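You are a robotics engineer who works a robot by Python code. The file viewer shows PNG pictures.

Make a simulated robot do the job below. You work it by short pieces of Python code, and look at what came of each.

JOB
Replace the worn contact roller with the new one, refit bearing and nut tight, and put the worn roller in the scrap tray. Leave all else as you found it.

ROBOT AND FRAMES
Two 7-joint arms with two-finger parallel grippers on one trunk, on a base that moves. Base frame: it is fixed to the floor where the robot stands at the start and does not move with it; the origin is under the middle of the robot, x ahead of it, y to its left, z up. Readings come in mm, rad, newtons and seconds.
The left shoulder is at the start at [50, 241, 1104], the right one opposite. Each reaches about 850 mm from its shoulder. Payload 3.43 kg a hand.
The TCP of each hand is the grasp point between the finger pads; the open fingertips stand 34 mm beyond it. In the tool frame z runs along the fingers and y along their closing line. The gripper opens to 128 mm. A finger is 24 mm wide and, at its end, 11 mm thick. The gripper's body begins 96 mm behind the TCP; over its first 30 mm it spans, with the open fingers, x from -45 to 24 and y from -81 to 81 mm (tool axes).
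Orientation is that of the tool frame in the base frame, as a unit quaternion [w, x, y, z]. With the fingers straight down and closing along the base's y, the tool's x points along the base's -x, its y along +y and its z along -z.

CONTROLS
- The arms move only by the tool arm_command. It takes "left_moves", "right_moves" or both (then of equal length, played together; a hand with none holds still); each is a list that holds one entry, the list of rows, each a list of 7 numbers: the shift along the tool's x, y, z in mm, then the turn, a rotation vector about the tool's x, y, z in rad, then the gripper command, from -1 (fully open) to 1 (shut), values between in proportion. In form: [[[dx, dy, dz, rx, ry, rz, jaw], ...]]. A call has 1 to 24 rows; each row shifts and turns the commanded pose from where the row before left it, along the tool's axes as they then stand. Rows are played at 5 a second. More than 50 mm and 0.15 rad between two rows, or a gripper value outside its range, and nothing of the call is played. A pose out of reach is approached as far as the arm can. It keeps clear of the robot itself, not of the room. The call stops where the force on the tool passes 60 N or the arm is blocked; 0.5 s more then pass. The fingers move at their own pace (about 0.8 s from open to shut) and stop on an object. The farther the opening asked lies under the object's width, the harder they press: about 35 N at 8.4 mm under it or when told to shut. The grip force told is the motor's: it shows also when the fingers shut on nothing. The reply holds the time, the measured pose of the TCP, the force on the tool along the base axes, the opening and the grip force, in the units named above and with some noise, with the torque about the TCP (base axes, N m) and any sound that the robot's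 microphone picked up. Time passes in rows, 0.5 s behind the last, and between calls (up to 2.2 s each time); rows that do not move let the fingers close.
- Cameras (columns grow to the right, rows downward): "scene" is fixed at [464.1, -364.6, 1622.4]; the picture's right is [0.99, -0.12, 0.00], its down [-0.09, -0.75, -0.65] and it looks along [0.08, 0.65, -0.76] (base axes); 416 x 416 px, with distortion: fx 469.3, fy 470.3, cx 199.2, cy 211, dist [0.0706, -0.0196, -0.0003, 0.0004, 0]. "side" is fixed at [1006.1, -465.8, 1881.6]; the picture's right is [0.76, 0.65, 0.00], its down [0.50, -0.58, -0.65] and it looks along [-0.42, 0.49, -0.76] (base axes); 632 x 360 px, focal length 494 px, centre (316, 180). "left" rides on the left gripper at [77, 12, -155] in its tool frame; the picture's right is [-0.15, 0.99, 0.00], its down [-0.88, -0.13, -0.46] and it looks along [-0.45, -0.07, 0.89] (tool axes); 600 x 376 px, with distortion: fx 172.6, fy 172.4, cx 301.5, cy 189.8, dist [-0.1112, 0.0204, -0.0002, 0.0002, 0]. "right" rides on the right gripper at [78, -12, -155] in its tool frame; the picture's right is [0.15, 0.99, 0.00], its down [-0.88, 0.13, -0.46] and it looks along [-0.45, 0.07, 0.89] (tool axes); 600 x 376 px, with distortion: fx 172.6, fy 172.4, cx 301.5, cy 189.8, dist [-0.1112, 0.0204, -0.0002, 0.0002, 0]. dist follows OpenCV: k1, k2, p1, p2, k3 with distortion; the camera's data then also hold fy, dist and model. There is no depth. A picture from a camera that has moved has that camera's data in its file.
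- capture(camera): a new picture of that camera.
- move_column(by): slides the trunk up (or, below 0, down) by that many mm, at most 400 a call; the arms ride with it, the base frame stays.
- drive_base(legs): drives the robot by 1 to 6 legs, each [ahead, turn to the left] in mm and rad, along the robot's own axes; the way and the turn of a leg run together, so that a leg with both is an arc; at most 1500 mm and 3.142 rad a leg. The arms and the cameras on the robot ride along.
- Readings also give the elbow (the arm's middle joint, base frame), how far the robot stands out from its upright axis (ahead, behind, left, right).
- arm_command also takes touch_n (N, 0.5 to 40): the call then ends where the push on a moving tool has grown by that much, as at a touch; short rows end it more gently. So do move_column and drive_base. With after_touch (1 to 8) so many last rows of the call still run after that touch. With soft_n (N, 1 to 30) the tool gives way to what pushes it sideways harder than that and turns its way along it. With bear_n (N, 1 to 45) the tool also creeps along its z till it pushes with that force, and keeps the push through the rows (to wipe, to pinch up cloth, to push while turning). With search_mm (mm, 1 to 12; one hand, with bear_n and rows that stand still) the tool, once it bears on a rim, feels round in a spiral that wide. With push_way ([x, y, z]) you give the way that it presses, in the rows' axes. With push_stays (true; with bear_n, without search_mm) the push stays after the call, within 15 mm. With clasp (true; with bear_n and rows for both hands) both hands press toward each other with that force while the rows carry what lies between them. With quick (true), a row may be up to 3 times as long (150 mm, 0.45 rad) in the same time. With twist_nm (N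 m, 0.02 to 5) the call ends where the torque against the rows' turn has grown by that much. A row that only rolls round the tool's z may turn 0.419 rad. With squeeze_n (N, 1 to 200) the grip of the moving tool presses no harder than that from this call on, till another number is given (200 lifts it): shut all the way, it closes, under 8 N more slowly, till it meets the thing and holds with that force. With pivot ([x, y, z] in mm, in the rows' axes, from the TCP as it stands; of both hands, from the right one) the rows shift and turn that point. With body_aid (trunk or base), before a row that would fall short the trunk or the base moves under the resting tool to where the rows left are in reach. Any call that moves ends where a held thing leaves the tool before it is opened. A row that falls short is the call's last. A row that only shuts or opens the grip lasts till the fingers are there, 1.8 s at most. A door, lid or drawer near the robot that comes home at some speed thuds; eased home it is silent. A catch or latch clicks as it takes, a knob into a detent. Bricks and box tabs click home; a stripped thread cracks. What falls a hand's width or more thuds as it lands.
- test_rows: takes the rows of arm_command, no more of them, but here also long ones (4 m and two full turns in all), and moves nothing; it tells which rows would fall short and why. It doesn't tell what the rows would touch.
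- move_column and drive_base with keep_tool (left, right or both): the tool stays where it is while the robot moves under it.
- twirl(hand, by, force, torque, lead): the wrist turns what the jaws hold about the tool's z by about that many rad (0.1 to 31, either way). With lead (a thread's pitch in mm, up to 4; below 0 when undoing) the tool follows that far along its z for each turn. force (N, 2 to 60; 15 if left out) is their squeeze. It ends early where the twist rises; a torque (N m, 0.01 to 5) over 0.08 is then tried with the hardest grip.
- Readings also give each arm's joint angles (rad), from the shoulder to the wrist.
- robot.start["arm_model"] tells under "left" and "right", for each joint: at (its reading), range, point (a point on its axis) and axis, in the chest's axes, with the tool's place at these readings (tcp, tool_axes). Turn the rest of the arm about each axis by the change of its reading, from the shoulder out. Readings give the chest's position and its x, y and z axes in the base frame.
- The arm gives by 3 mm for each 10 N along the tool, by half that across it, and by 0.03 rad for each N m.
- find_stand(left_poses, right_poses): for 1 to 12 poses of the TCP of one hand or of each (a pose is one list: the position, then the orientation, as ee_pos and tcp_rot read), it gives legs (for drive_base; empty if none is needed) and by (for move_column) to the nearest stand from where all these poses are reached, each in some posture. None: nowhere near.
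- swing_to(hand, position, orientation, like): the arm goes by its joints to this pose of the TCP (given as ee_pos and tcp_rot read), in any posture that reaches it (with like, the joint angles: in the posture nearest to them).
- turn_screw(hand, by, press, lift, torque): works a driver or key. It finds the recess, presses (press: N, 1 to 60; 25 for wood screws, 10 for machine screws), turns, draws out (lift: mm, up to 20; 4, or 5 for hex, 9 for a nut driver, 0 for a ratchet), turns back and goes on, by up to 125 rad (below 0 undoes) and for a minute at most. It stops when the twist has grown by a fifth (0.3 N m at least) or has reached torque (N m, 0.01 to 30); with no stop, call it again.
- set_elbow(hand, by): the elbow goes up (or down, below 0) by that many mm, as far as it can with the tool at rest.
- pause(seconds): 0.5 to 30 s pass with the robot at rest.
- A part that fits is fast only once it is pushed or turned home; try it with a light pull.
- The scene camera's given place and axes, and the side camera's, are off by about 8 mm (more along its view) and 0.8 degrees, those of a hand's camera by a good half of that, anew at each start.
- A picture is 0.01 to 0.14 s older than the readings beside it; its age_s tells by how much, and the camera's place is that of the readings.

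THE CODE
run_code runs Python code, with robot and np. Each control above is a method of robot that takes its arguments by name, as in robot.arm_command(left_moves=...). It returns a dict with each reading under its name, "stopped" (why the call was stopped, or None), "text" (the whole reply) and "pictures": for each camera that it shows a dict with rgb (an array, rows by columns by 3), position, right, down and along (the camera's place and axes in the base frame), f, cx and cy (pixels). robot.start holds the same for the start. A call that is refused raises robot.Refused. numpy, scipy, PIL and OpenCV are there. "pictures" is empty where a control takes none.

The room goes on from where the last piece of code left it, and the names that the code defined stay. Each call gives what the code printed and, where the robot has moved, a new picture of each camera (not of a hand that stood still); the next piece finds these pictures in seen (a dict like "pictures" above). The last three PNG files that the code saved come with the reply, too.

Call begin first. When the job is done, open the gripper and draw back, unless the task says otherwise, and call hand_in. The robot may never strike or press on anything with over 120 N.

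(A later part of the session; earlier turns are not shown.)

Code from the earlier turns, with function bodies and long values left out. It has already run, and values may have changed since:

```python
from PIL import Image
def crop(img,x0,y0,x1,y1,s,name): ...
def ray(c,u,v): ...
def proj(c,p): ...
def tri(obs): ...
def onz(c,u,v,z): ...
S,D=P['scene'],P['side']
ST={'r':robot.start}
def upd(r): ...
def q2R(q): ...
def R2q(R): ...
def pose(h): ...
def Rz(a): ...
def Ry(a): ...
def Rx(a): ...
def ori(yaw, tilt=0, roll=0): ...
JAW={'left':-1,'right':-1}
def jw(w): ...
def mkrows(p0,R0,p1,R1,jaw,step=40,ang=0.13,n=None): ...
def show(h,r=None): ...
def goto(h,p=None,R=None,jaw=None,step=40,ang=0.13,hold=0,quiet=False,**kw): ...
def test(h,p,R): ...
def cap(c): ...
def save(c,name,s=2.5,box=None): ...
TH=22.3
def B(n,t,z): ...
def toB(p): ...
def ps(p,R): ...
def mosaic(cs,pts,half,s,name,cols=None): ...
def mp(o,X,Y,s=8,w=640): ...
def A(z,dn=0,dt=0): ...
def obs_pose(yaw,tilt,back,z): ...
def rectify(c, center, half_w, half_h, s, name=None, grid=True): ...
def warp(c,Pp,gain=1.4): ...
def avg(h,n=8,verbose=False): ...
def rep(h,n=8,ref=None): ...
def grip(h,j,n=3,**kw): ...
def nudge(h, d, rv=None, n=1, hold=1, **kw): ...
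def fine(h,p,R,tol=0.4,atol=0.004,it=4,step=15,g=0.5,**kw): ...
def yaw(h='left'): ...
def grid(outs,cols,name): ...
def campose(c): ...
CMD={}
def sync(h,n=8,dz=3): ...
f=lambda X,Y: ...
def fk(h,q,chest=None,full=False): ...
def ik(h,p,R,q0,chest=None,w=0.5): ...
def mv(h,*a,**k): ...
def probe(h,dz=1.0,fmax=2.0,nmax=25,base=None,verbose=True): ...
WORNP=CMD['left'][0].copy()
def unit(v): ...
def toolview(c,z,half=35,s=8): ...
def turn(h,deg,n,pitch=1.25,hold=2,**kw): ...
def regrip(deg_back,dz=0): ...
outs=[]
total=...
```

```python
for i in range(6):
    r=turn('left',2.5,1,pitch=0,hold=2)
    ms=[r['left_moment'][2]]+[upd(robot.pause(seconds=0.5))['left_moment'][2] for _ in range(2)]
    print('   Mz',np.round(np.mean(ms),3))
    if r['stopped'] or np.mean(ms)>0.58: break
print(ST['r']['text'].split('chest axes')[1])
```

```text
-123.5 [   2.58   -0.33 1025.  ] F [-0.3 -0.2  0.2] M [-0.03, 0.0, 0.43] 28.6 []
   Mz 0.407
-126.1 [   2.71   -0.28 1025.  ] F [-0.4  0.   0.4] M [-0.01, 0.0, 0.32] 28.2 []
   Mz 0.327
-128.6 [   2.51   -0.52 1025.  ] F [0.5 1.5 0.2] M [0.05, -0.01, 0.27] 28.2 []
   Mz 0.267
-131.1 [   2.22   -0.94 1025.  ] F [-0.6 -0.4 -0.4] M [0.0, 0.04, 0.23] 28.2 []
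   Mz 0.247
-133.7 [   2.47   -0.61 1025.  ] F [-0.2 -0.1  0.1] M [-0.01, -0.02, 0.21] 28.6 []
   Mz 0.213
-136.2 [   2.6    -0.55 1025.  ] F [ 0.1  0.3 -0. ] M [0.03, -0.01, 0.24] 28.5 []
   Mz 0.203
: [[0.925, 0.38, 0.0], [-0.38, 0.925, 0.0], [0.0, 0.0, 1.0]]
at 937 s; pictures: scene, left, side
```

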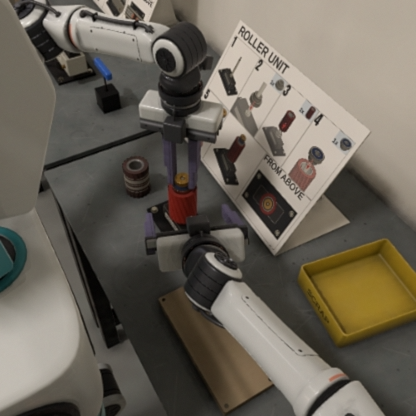

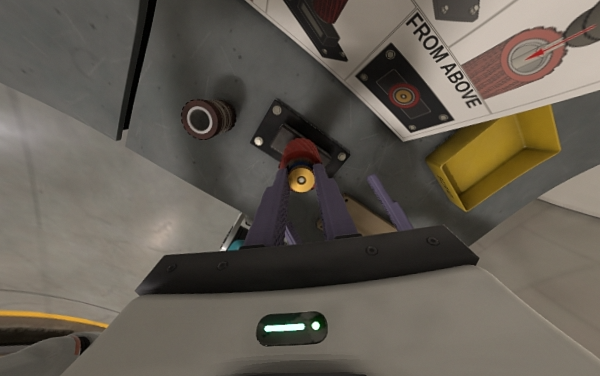

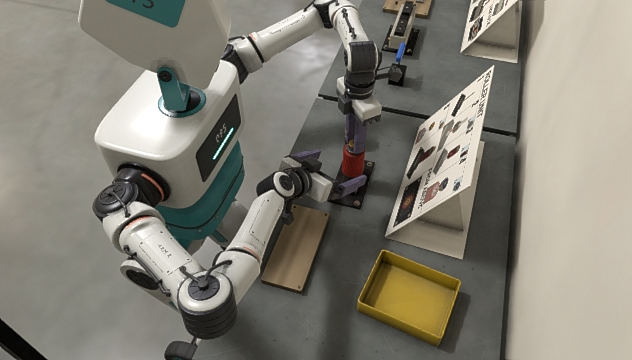

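```python
grip('left',jw(44),4)
mv('left',A(1030,0.5,-0.2),ori(TH-105),hold=3,quiet=True)
def stack(cam,n=6):
    cs_=[cap(cam) for _ in range(n)]; c0=dict(cs_[0]); c0['rgb']=np.mean([x['rgb'] for x in cs_],0).astype('u1'); return c0
sA=stack('right'); lA=stack('left')
sync('left',4)
mv('left',A(1024.5,0.5,-0.2),ori(TH-80),hold=2,quiet=True)
grip('left',1,6)
txt=set()
for i in range(14):
    r=turn('left',2.5,1,pitch=0,hold=2)
    txt|={l.split(':')[0] for l in r['text'].split('\n')}
    if r['stopped'] or r['left_moment'][2]>0.6: break
print(txt)
grip('left',jw(44),4)
mv('left',A(1030,0.5,-0.2),ori(TH-105),hold=3,quiet=True)
sB=stack('right'); lB=stack('left')
def boost(o): 
    o=o.astype(float); return np.clip((o-40)*2,0,255).astype('u1')
grid([boost(rectify(sA,A(995),25,25,12,grid=False)),boost(rectify(sB,A(995),25,25,12,grid=False)),toolview(lA,29,25,12),toolview(lB,29,25,12)],2,'a.png')
```

```text
sync [-1.19  0.51  0.68] sd [0.79 0.61 1.25] rot [ 2.82  0.18 12.69]
-81.6 [   0.38    0.9  1023.5 ] F [-0.3  0.1  0.1] M [0.01, -0.01, 0.36] 28.5 []
-84.3 [   0.38    0.9  1023.5 ] F [-0.4 -0.2  0.1] M [-0.02, -0.02, 0.35] 28.5 []
-87.0 [   0.44    0.77 1023.5 ] F [ 0.1 -0.3 -0. ] M [0.0, -0.01, 0.23] 28.5 []
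-89.6 [   0.44    0.77 1023.5 ] F [ 0.4 -0.  -0.2] M [0.02, 0.03, 0.16] 28.5 []
-92.1 [   0.53    0.73 1024.2 ] F [ 1.8 -0.2  0.1] M [0.03, 0.0, 0.16] 28.0 []
-94.5 [   0.35   -0.5  1025.4 ] F [ 1.3  1.3 -0. ] M [0.06, -0.04, 0.25] 27.9 []
-96.6 [   0.41   -0.09 1025.4 ] F [ 2.5 -0.2 -0.2] M [-0.05, 0.01, 0.33] 27.9 []
-99.2 [   0.39   -0.4  1025.5 ] F [1.4 0.5 0.5] M [-0.02, -0.02, 0.5] 27.9 []
-101.7 [   0.37   -0.18 1025.5 ] F [-0.  -0.2 -0.1] M [0.0, 0.08, 0.35] 28.0 []
-104.2 [   0.35   -0.5  1025.6 ] F [ 3.1  0.2 -0.2] M [0.02, -0.02, 0.35] 28.0 []
-106.6 [   0.22   -0.55 1025.7 ] F [ 3.  -0.3  0. ] M [0.03, -0.03, 0.3] 28.0 []
-109.5 [   0.24   -0.77 1025.8 ] F [ 2.7 -0.3 -0.2] M [-0.04, -0.12, 0.18] 28.0 []
-112.0 [   0.47   -0.22 1025.8 ] F [ 2.5 -0.6  0.1] M [-0.02, -0.01, 0.16] 27.9 []
-114.6 [   0.39   -0.4  1025.9 ] F [ 3.  -0.7  0. ] M [-0.03, 0.01, 0.27] 28.0 []
{'robot x, y, heading', 'right_ft_force', 'left_elbow', 'left_mean force', 'left_moment', 'right_joint angles', 'chest axes', 'left_ee_pos', 'stands out', 'right_mean force', 'left_finger_force', 'trunk travel left (down, up)', "left joints allow a turn about the tool's z of", 'right_elbow', 'left_tcp_rot', 'chest position', 'left_joint angles', 'right_finger_force', 'right_moment', 'right_gripper_width', 'right_tcp_rot', 'left_gripper_width', 'clock', 'right_ee_pos', 'left_ft_force'}
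at 960 s; pictures: scene, left, side, a.png
```

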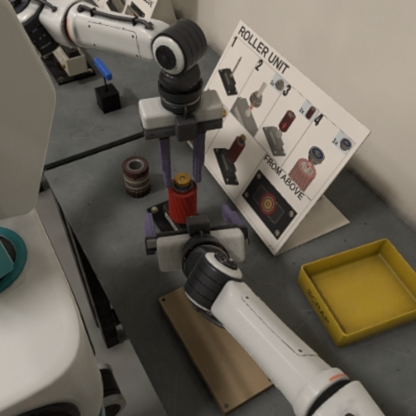

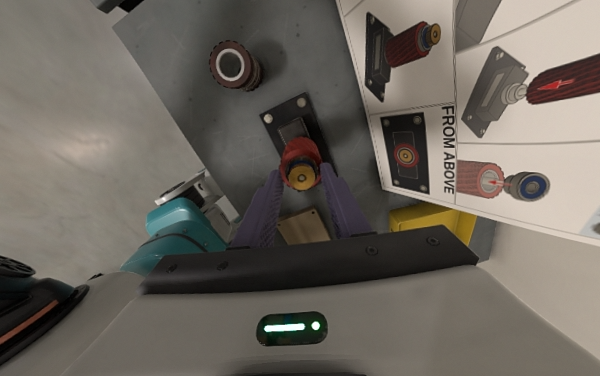

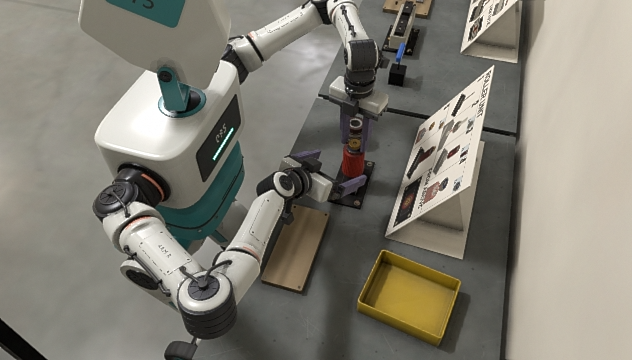

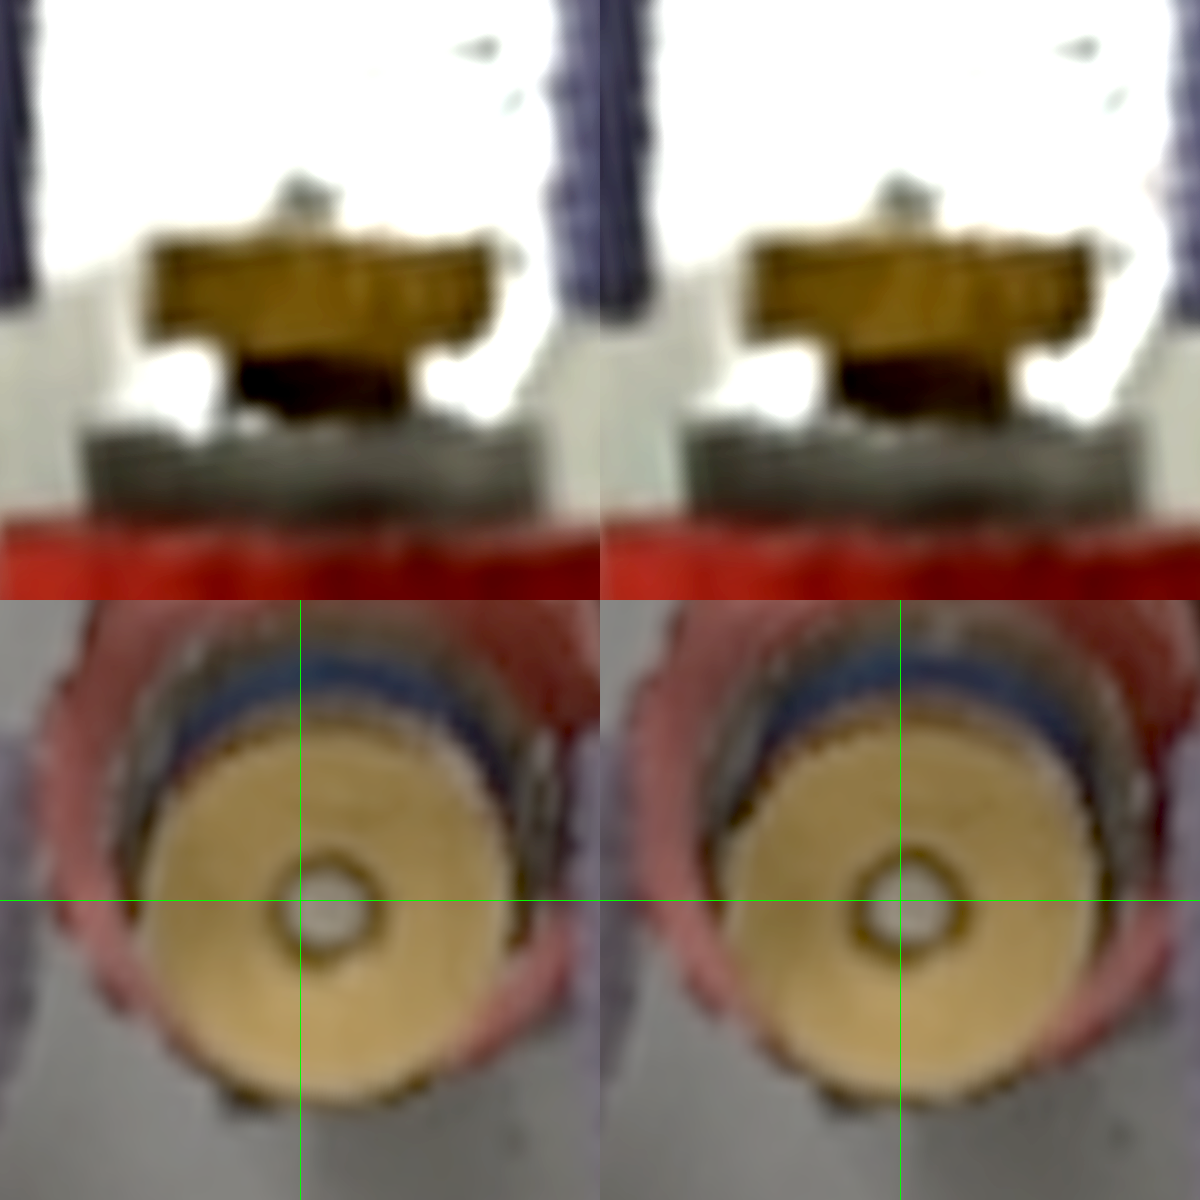

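```python
mv('left',A(1090),step=12)
fin=cap('right'); rectify(fin,A(945),50,70,6,'a.png')
mv('right',*obs_pose(TH+70,60,200,1050))
mv('right',B(480,-560,1100),ori(TH))
RW=ori(TH-30,25)
GW=np.array([*WORNP[:2],905.])
mv('left',B(520,190,1070),RW,jaw=jw(85))
mv('left',GW-85*RW[:,2],RW,step=25,hold=3)
sync('left',4)
v14=cap('left'); mosaic([v14],[[*WORNP[:2],923]],60,8,'b.png'); print(toB(WORNP))
```

```text
left B [ 573.38   36.89 1091.1 ] err [-0.56 -0.88  1.1 ] 0.0024 F [-0.8 -0.   0.1] w 44.2 gf 0.0
right B [ 504.75 -150.48 1049.5 ] err [-0.79 -0.31 -0.5 ] 0.003 F [ 0.1 -0.1 -0.5] w 127.9 gf 0.1
LARGE ERR [-2.9   9.68 -0.1 ] 0.03860493928717642
: [[0.925, 0.3799, 0.0], [-0.3799, 0.925, 0.0], [0.0, 0.0, 1.0]]
right B [ 480.99 -549.95 1099.9 ] err [ 0.99 10.05 -0.1 ] 0.0386 F [-0.3 -0.3 -0.1] w 127.9 gf 0.0
['right hand out of reach, approached as far as the arm can: row 13 (row 13: joint 1, 6 at its end (1 is at the shoulder); short by 12.0 mm and 0.035 rad)']
Traceback (most recent call last):
  File "code63", line 5, in <module>
    mv('right',B(480,-560,1100),ori(TH))
    ~~^^^^^^^^^^^^^^^^^^^^^^^^^^^^^^^^^^
  File "code34", line 6, in mv
    print([l for l in r['text'].split('\n') if 'out of reach' in l]); CMD[h]=pose(h); raise RuntimeError('short')
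                                                                                      ^^^^^^^^^^^^^^^^^^^^^^^^^^^
RuntimeError: short
at 966 s; pictures: scene, right, left, side, a.png
```

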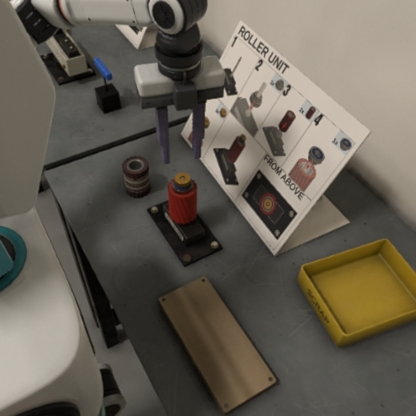

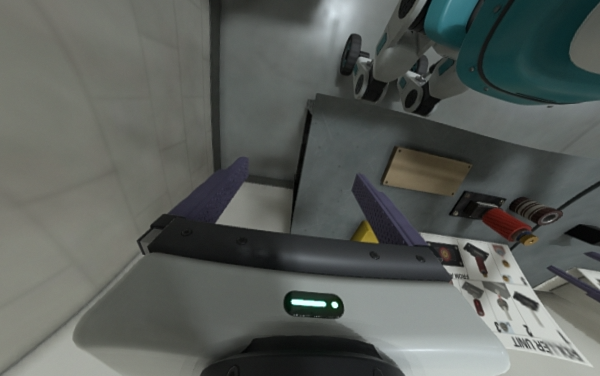

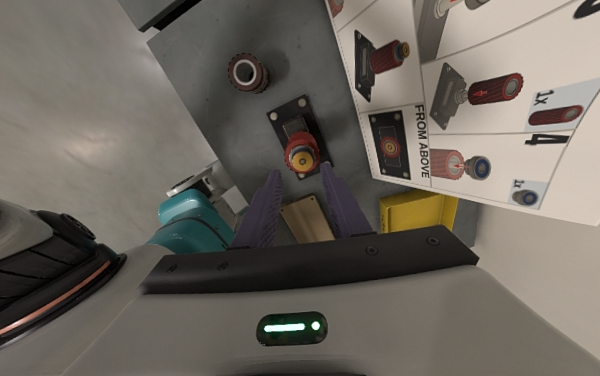

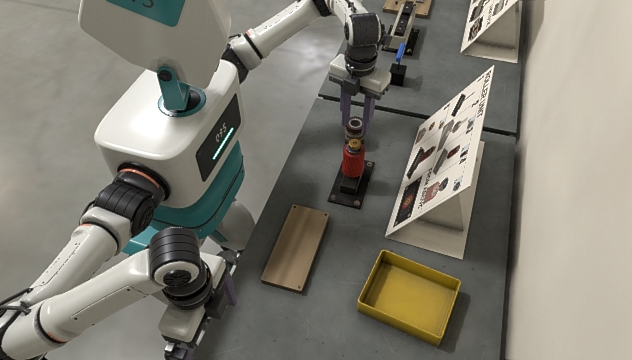

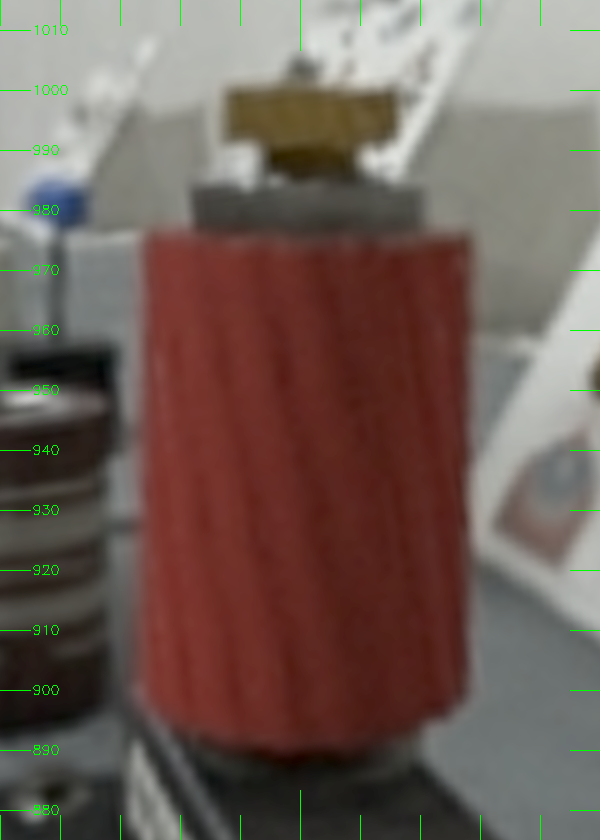

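```python
RW=ori(TH-30,25)
GW=np.array([*WORNP[:2],905.])
mv('left',B(520,190,1070),RW,jaw=jw(85))
mv('left',GW-85*RW[:,2],RW,step=25,hold=3)
sync('left',4)
v14=cap('left'); mosaic([v14],[[*WORNP[:2],923]],60,8,'b.png'); print(toB(WORNP))
```

```text
left B [ 520.29  190.74 1069.1 ] err [ 0.29  0.74 -0.9 ] 0.0071 F [ 0.3 -0.7 -0.1] w 84.4 gf 0.1
left B [509.12 208.83 982.6 ] err [-1.15  0.89  0.56] 0.0078 F [ 0.2 -0.1 -0.4] w 84.4 gf 0.0
sync [ 0.27 -0.39 -0.61] sd [0.12 0.52 0.82] rot [-6.27 -1.67 -4.3 ]
origin 243 111 proj 302.7 170.6
[541.38 189.98 914.2 ]
at 973 s; pictures: scene, left, side, b.png
```

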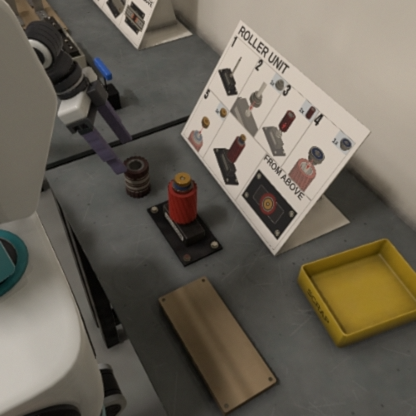

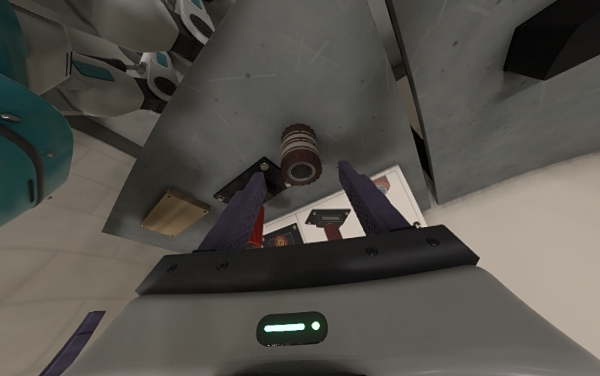

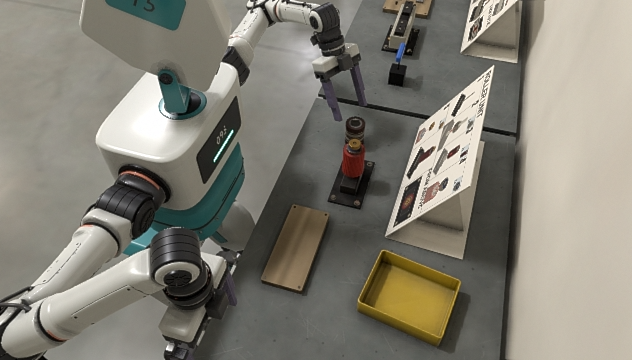

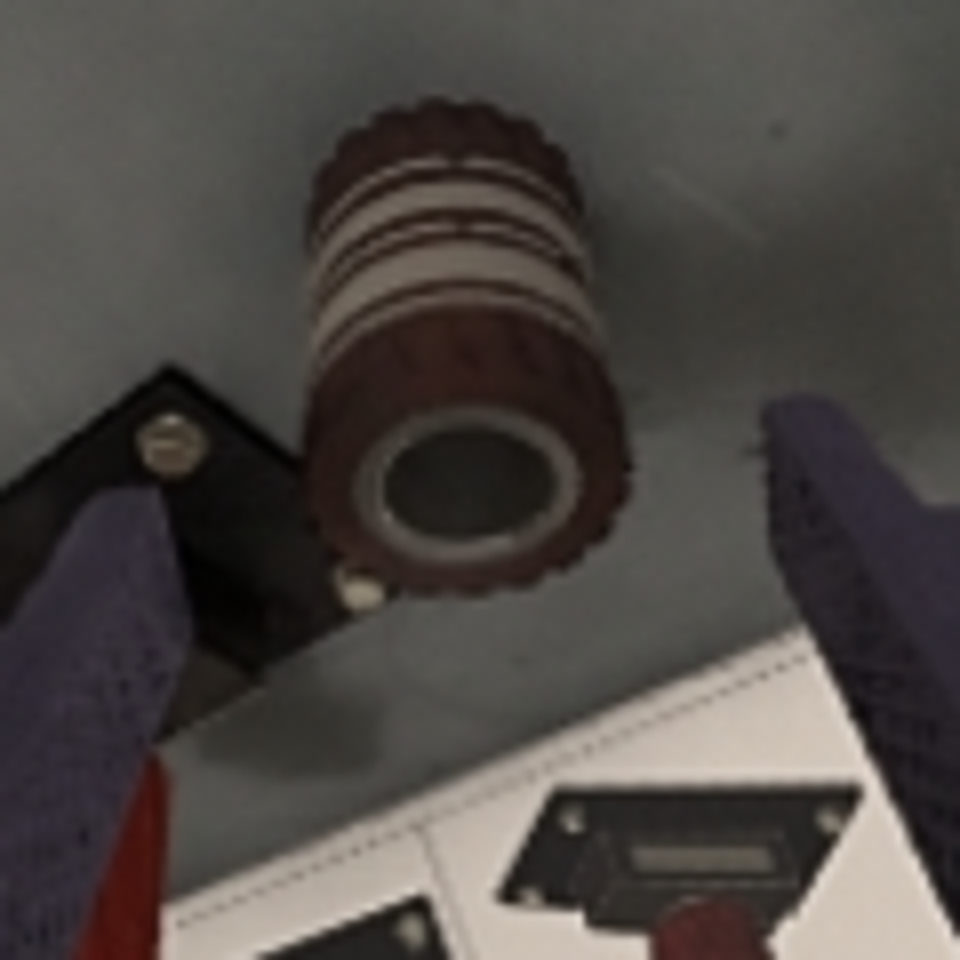

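```python
pw=onz(v14,*mp((243,111),467,485,8,9999),923); print(toB(pw))
GW=np.array([pw[0],pw[1],905.])
mv('left',GW-40*RW[:,2],RW,step=15,jaw=jw(78))
mv('left',GW,step=10,hold=2,touch_n=4)
grip('left',jw(63),3); grip('left',1,6); rep('left',2)
mv('left',GW+[0,0,25],step=6,hold=2)
mv('left',GW+[0,0,195],step=25,hold=2)
def testpath(h,wps):
    p0,R0=CMD[h]; rows=[]
    for p,R in wps:
        rows+=mkrows(p0,R0,p,R,JAW[h],step=70); p0,R0=p,R
    print(len(rows),robot.test_rows(**{h+'_moves':[rows]})['text'])
testpath('left',[(B(600,-230,1100),RW),(B(775,-268,1010),RW),(B(775,-268,908),RW)])
```

```text
[540.52 187.52 923.  ]
left B [524.25 195.38 941.1 ] err [-1.63 -0.59 -0.15] 0.0063 F [ 1.1 -0.2 -0.2] w 77.7 gf 0.0
left B [539.6  188.01 905.4 ] err [-0.92  0.49  0.4 ] 0.0063 F [ 0.  -0.6 -0.1] w 77.7 gf 0.0
left p [427.9 378.7 905.6] dB [-34.34 150.24 905.6 ] z [0.4213, -0.0503, -0.9055] yaw -29.5 F_B [ 0.02 -0.03  0.16] M [-0.075, 0.005, -0.01] w 55.3 gf 35.5
left B [541.02 188.83 930.2 ] err [0.5  1.31 0.2 ] 0.0096 F [-0.3  0.2 -1.7] w 55.3 gf 34.9
left B [ 539.33  187.36 1100.6 ] err [-1.19 -0.16  0.6 ] 0.0096 F [-0.  -0.  -1.7] w 55.3 gf 35.3
12 every row is in reach
at 984 s; pictures: scene, left, side
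```

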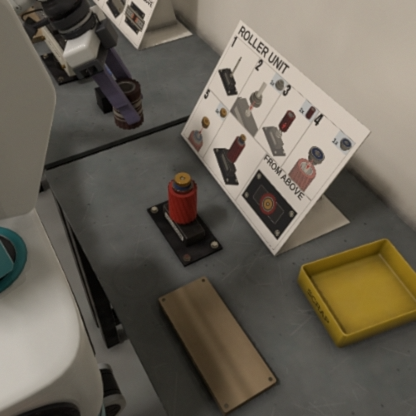

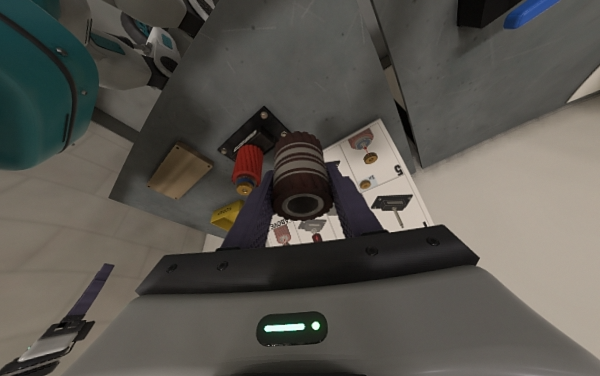

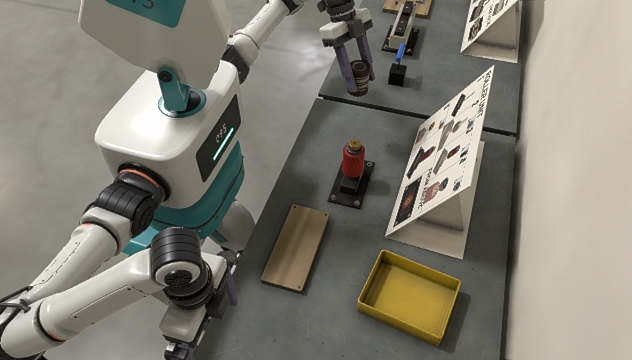

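```python
mv('left',B(600,-230,1100),RW,step=30)
mv('left',B(775,-268,1010),RW,step=20,hold=3)
print(toB(np.array(ST['r']['left_elbow'])))
v15=cap('left'); save(v15,'a.png',2)
```

```text
left B [ 600.01 -229.98 1099.1 ] err [ 0.01  0.02 -0.9 ] 0.0106 F [-0.5  0.1 -2.1] w 55.3 gf 34.6
left B [ 776.99 -265.7  1008.9 ] err [ 1.99  2.3  -1.1 ] 0.01 F [ 0.1 -0.2 -1.8] w 55.3 gf 35.0
[ 500.48   14.36 1182.3 ]
at 990 s; pictures: scene, left, side, a.png
```

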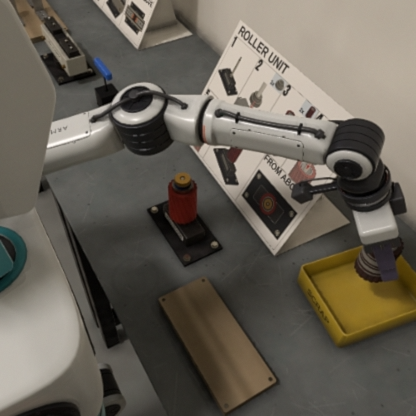

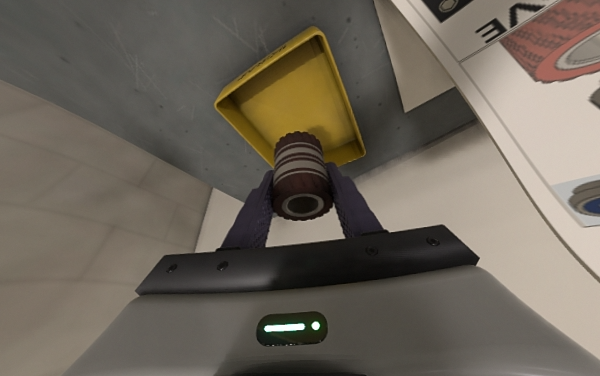

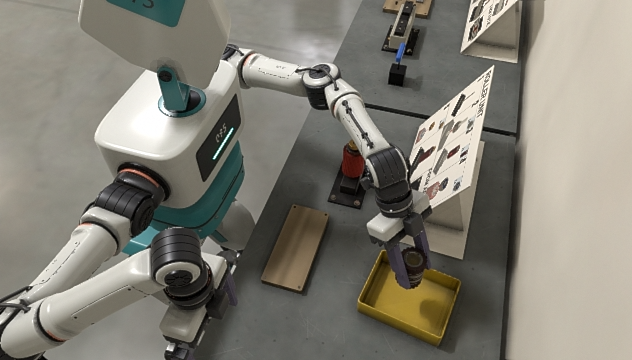

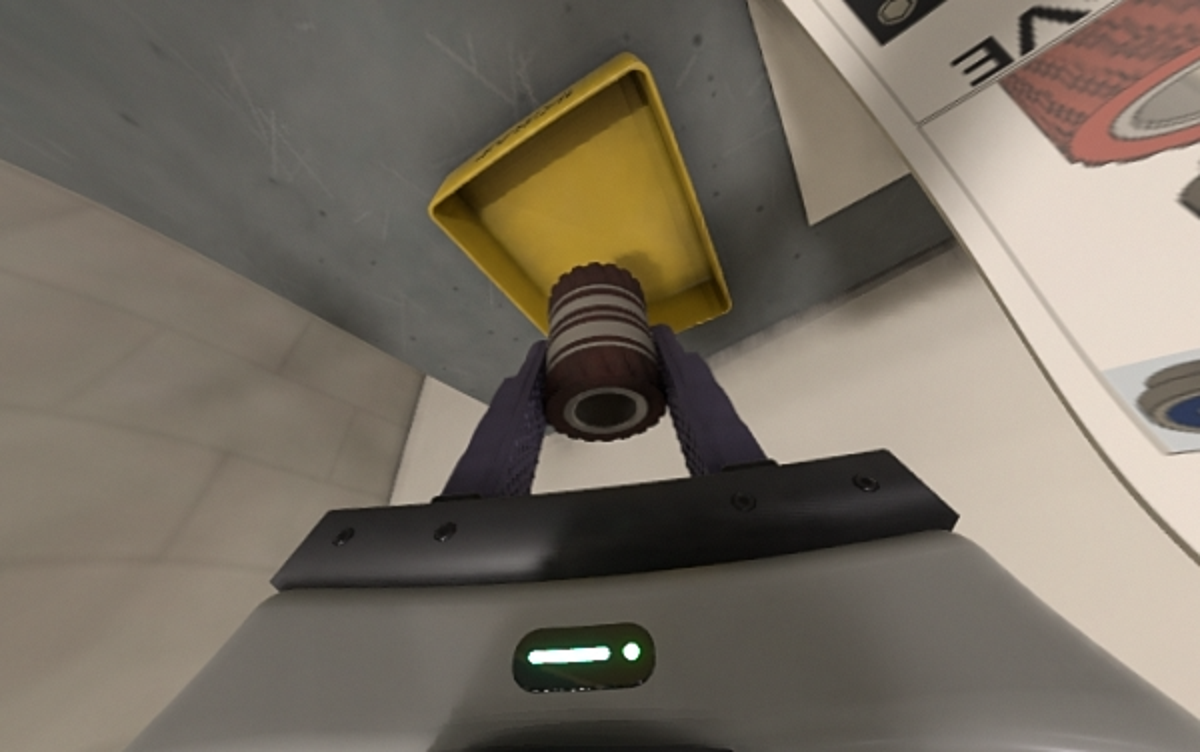

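```python
for uv in [(430,209),(636,60),(732,308)]: print(toB(onz(v15,uv[0]/2,uv[1]/2,899)))
mv('left',B(773,-269,930),RW,step=10,hold=2,touch_n=4); print(toB(np.array(ST['r']['left_elbow'])))
r=mv('left',B(773,-269,898),step=1.5,hold=0,touch_n=2.5)
probe('left',0.7,0.0,5); print(toB(np.array(ST['r']['left_elbow'])))
```

```text
[ 682.55 -321.35  899.  ]
[ 701.9  -177.81  899.  ]
[ 890.57 -203.06  899.  ]
left B [ 775.86 -265.57  927.3 ] err [ 2.86  3.43 -2.7 ] 0.0115 F [-0.1  0.2 -2.2] w 55.3 gf 34.8
[ 512.74   26.85 1146.5 ]
STOP stopped in row 17 (left hand): the force on the tool changed by as much as was asked; the commanded pose now lies on the row's line, as far along as the tool got
left B [ 775.52 -265.86  909.  ] err [ 2.52  3.14 11.  ] 0.009 F [-0.   0.2  1. ] w 55.3 gf 34.9
908.3 [ 775.09 -265.58  908.9 ] [ 0.9 -0.4 -0.1]
907.6 [ 775.09 -265.58  908.9 ] [0.6 0.3 2. ]
[ 510.82   26.12 1137.  ]
at 1000 s; pictures: scene, left, side
```

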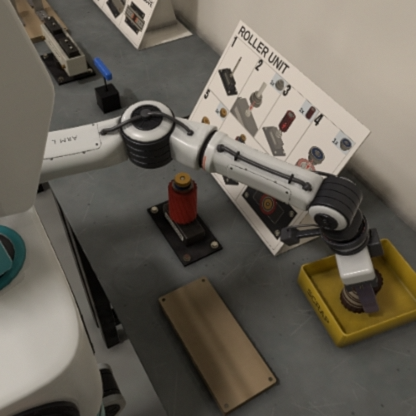

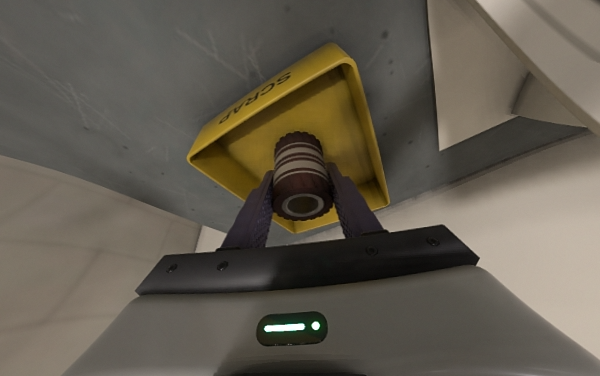

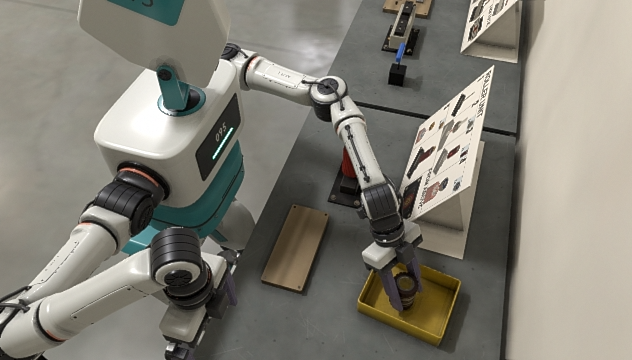

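```python
mv('left',CMD['left'][0]+[0,0,0.6],hold=2)
grip('left',jw(62),3); grip('left',jw(72),3)
mv('left',CMD['left'][0]+B(-8,4,100),step=12)
mv('left',B(600,-230,1100),RW,step=25,jaw=-1)
mv('left',B(500,140,1160),ori(TH,10),step=30,hold=3)
upd(robot.pause(seconds=3))
s1=cap('scene'); d1=cap('side')
Image.fromarray(np.hstack([S['rgb'],s1['rgb']])).resize((1664,832),Image.BICUBIC).save('a.png')
Image.fromarray(np.hstack([D['rgb'][:,250:530],d1['rgb'][:,250:530]])).resize((1400,900),Image.BICUBIC).save('b.png')
print(ST['r']['text'])
```

```text
left B [ 775.15 -265.71  908.9 ] err [-0.37  0.15  0.7 ] 0.0028 F [0.3 0.2 1.1] w 55.3 gf 34.7
left B [ 766.91 -262.33 1008.9 ] err [-0.6  -0.47  0.7 ] 0.0049 F [-0.6 -0.4 -1.1] w 72.3 gf 0.1
left B [ 600.49 -230.39 1101.6 ] err [ 0.49 -0.39  1.6 ] 0.0023 F [-0.1  0.5  1. ] w 128.1 gf 0.2
left B [ 500.3   140.68 1160.2 ] err [0.3  0.68 0.2 ] 0.0065 F [-0.   0.2 -0. ] w 128.1 gf 0.0
clock: 1013.5
left_ee_pos: [409.7, 319.8, 1160.0]
left_tcp_rot: [0.084, -0.193, 0.978, 0.014]
left_ft_force: [0.8, -0.6, -0.3]
left_mean force: [-0.04, 0.01, 0.13]
left_moment: [0.02, -0.03, 0.0]
left_gripper_width: 128.1
left_finger_force: 0.0
left_joint angles: [2.484, 1.044, -1.634, 1.92, 2.15, -1.965, 0.984]
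left_elbow: [158.4, 455.6, 1240.8]
right_ee_pos: [654.7, -324.5, 1098.1]
right_tcp_rot: [0.01, -0.208, 0.978, 0.007]
right_ft_force: [0.2, 0.1, 0.2]
right_mean force: [0.05, 0.07, -0.05]
right_moment: [-0.01, 0.01, 0.01]
right_gripper_width: 127.9
right_finger_force: 0.0
right_joint angles: [2.957, 1.312, -2.344, 1.888, -1.096, 2.009, -2.613]
right_elbow: [481.1, -531.8, 1192.5]
trunk travel left (down, up): [-275.0, 126.0]
robot x, y, heading: [202.3, -67.1, 0.39]
stands out: [365.0, 280.0, 563.0, 604.0]
chest position: [203.0, -68.0, 1103.7]
chest axes: [[0.925, 0.38, 0.0], [-0.38, 0.925, 0.0], [0.0, 0.0, 1.0]]
at 1014 s; pictures: scene, left, side, a.png, b.png
```

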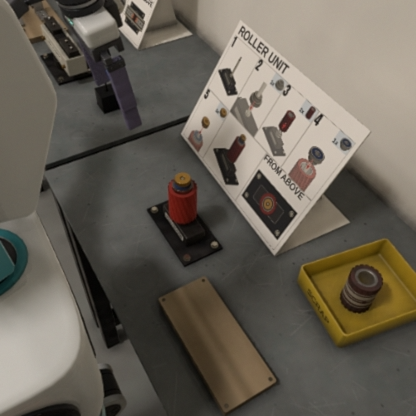

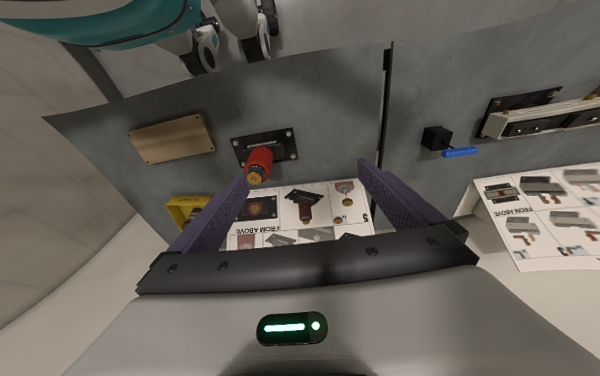

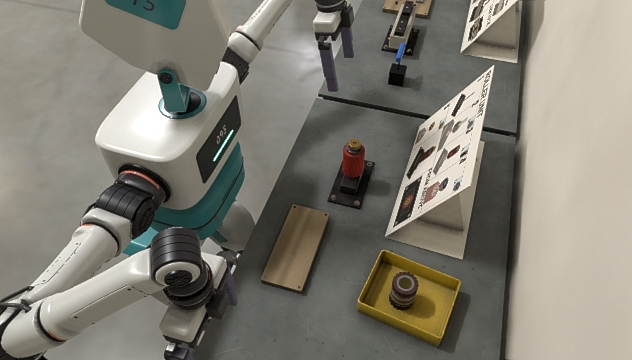

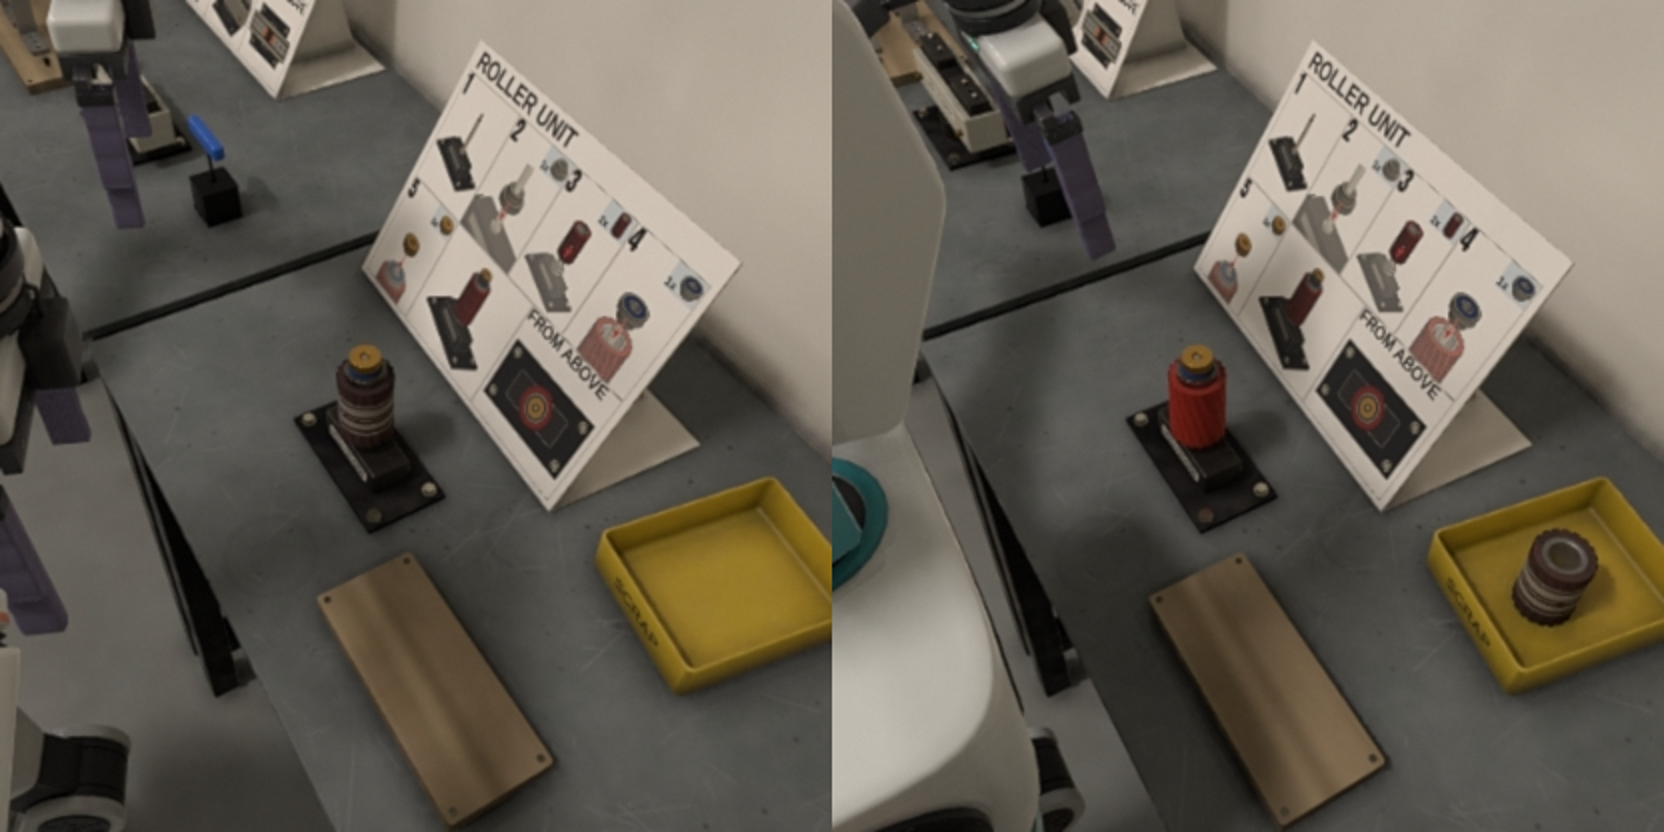

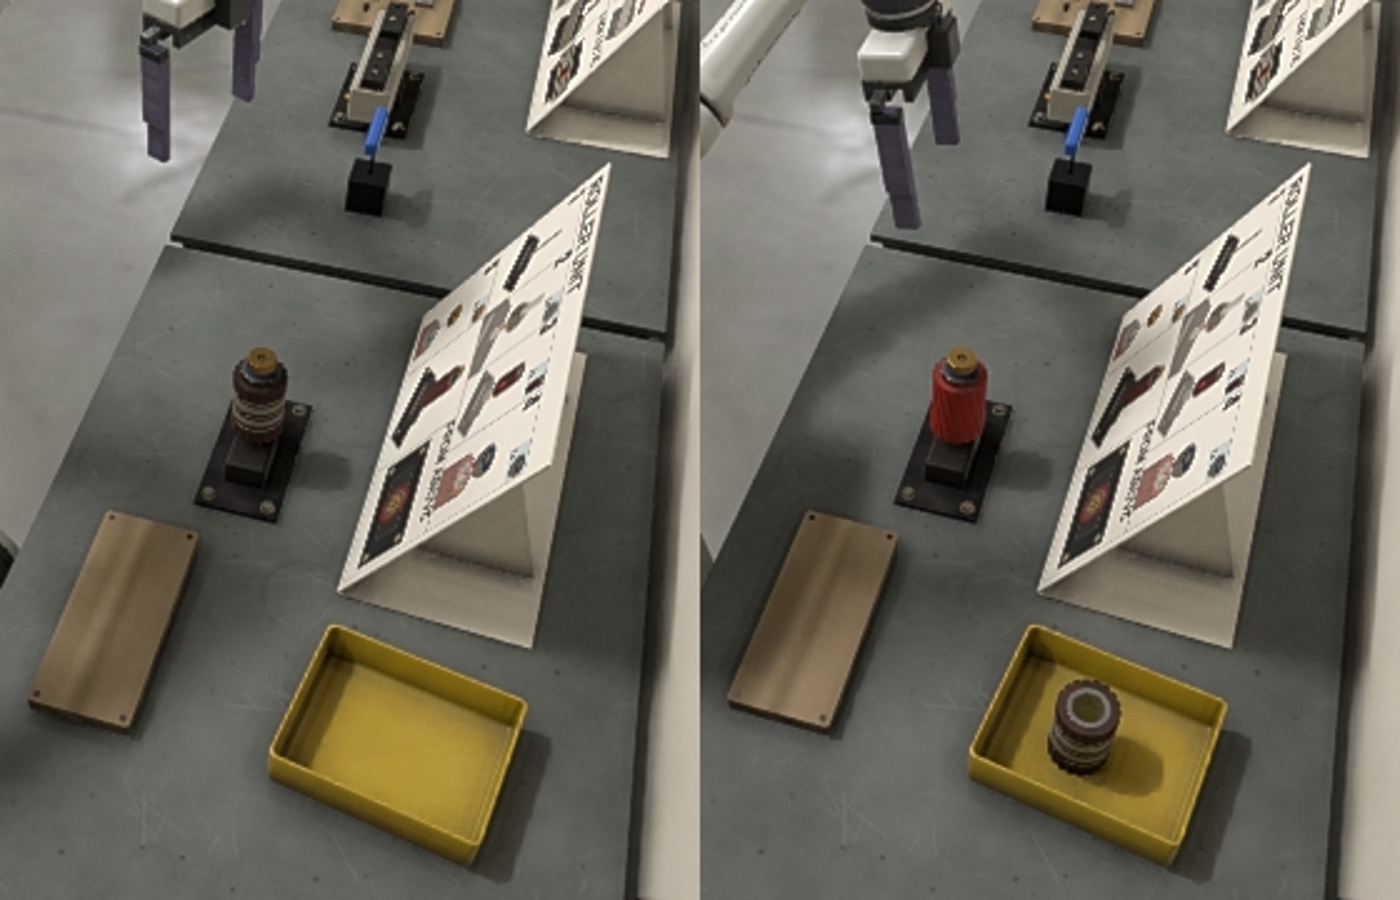

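Request:
hand_in()

```text
Handed in.
```

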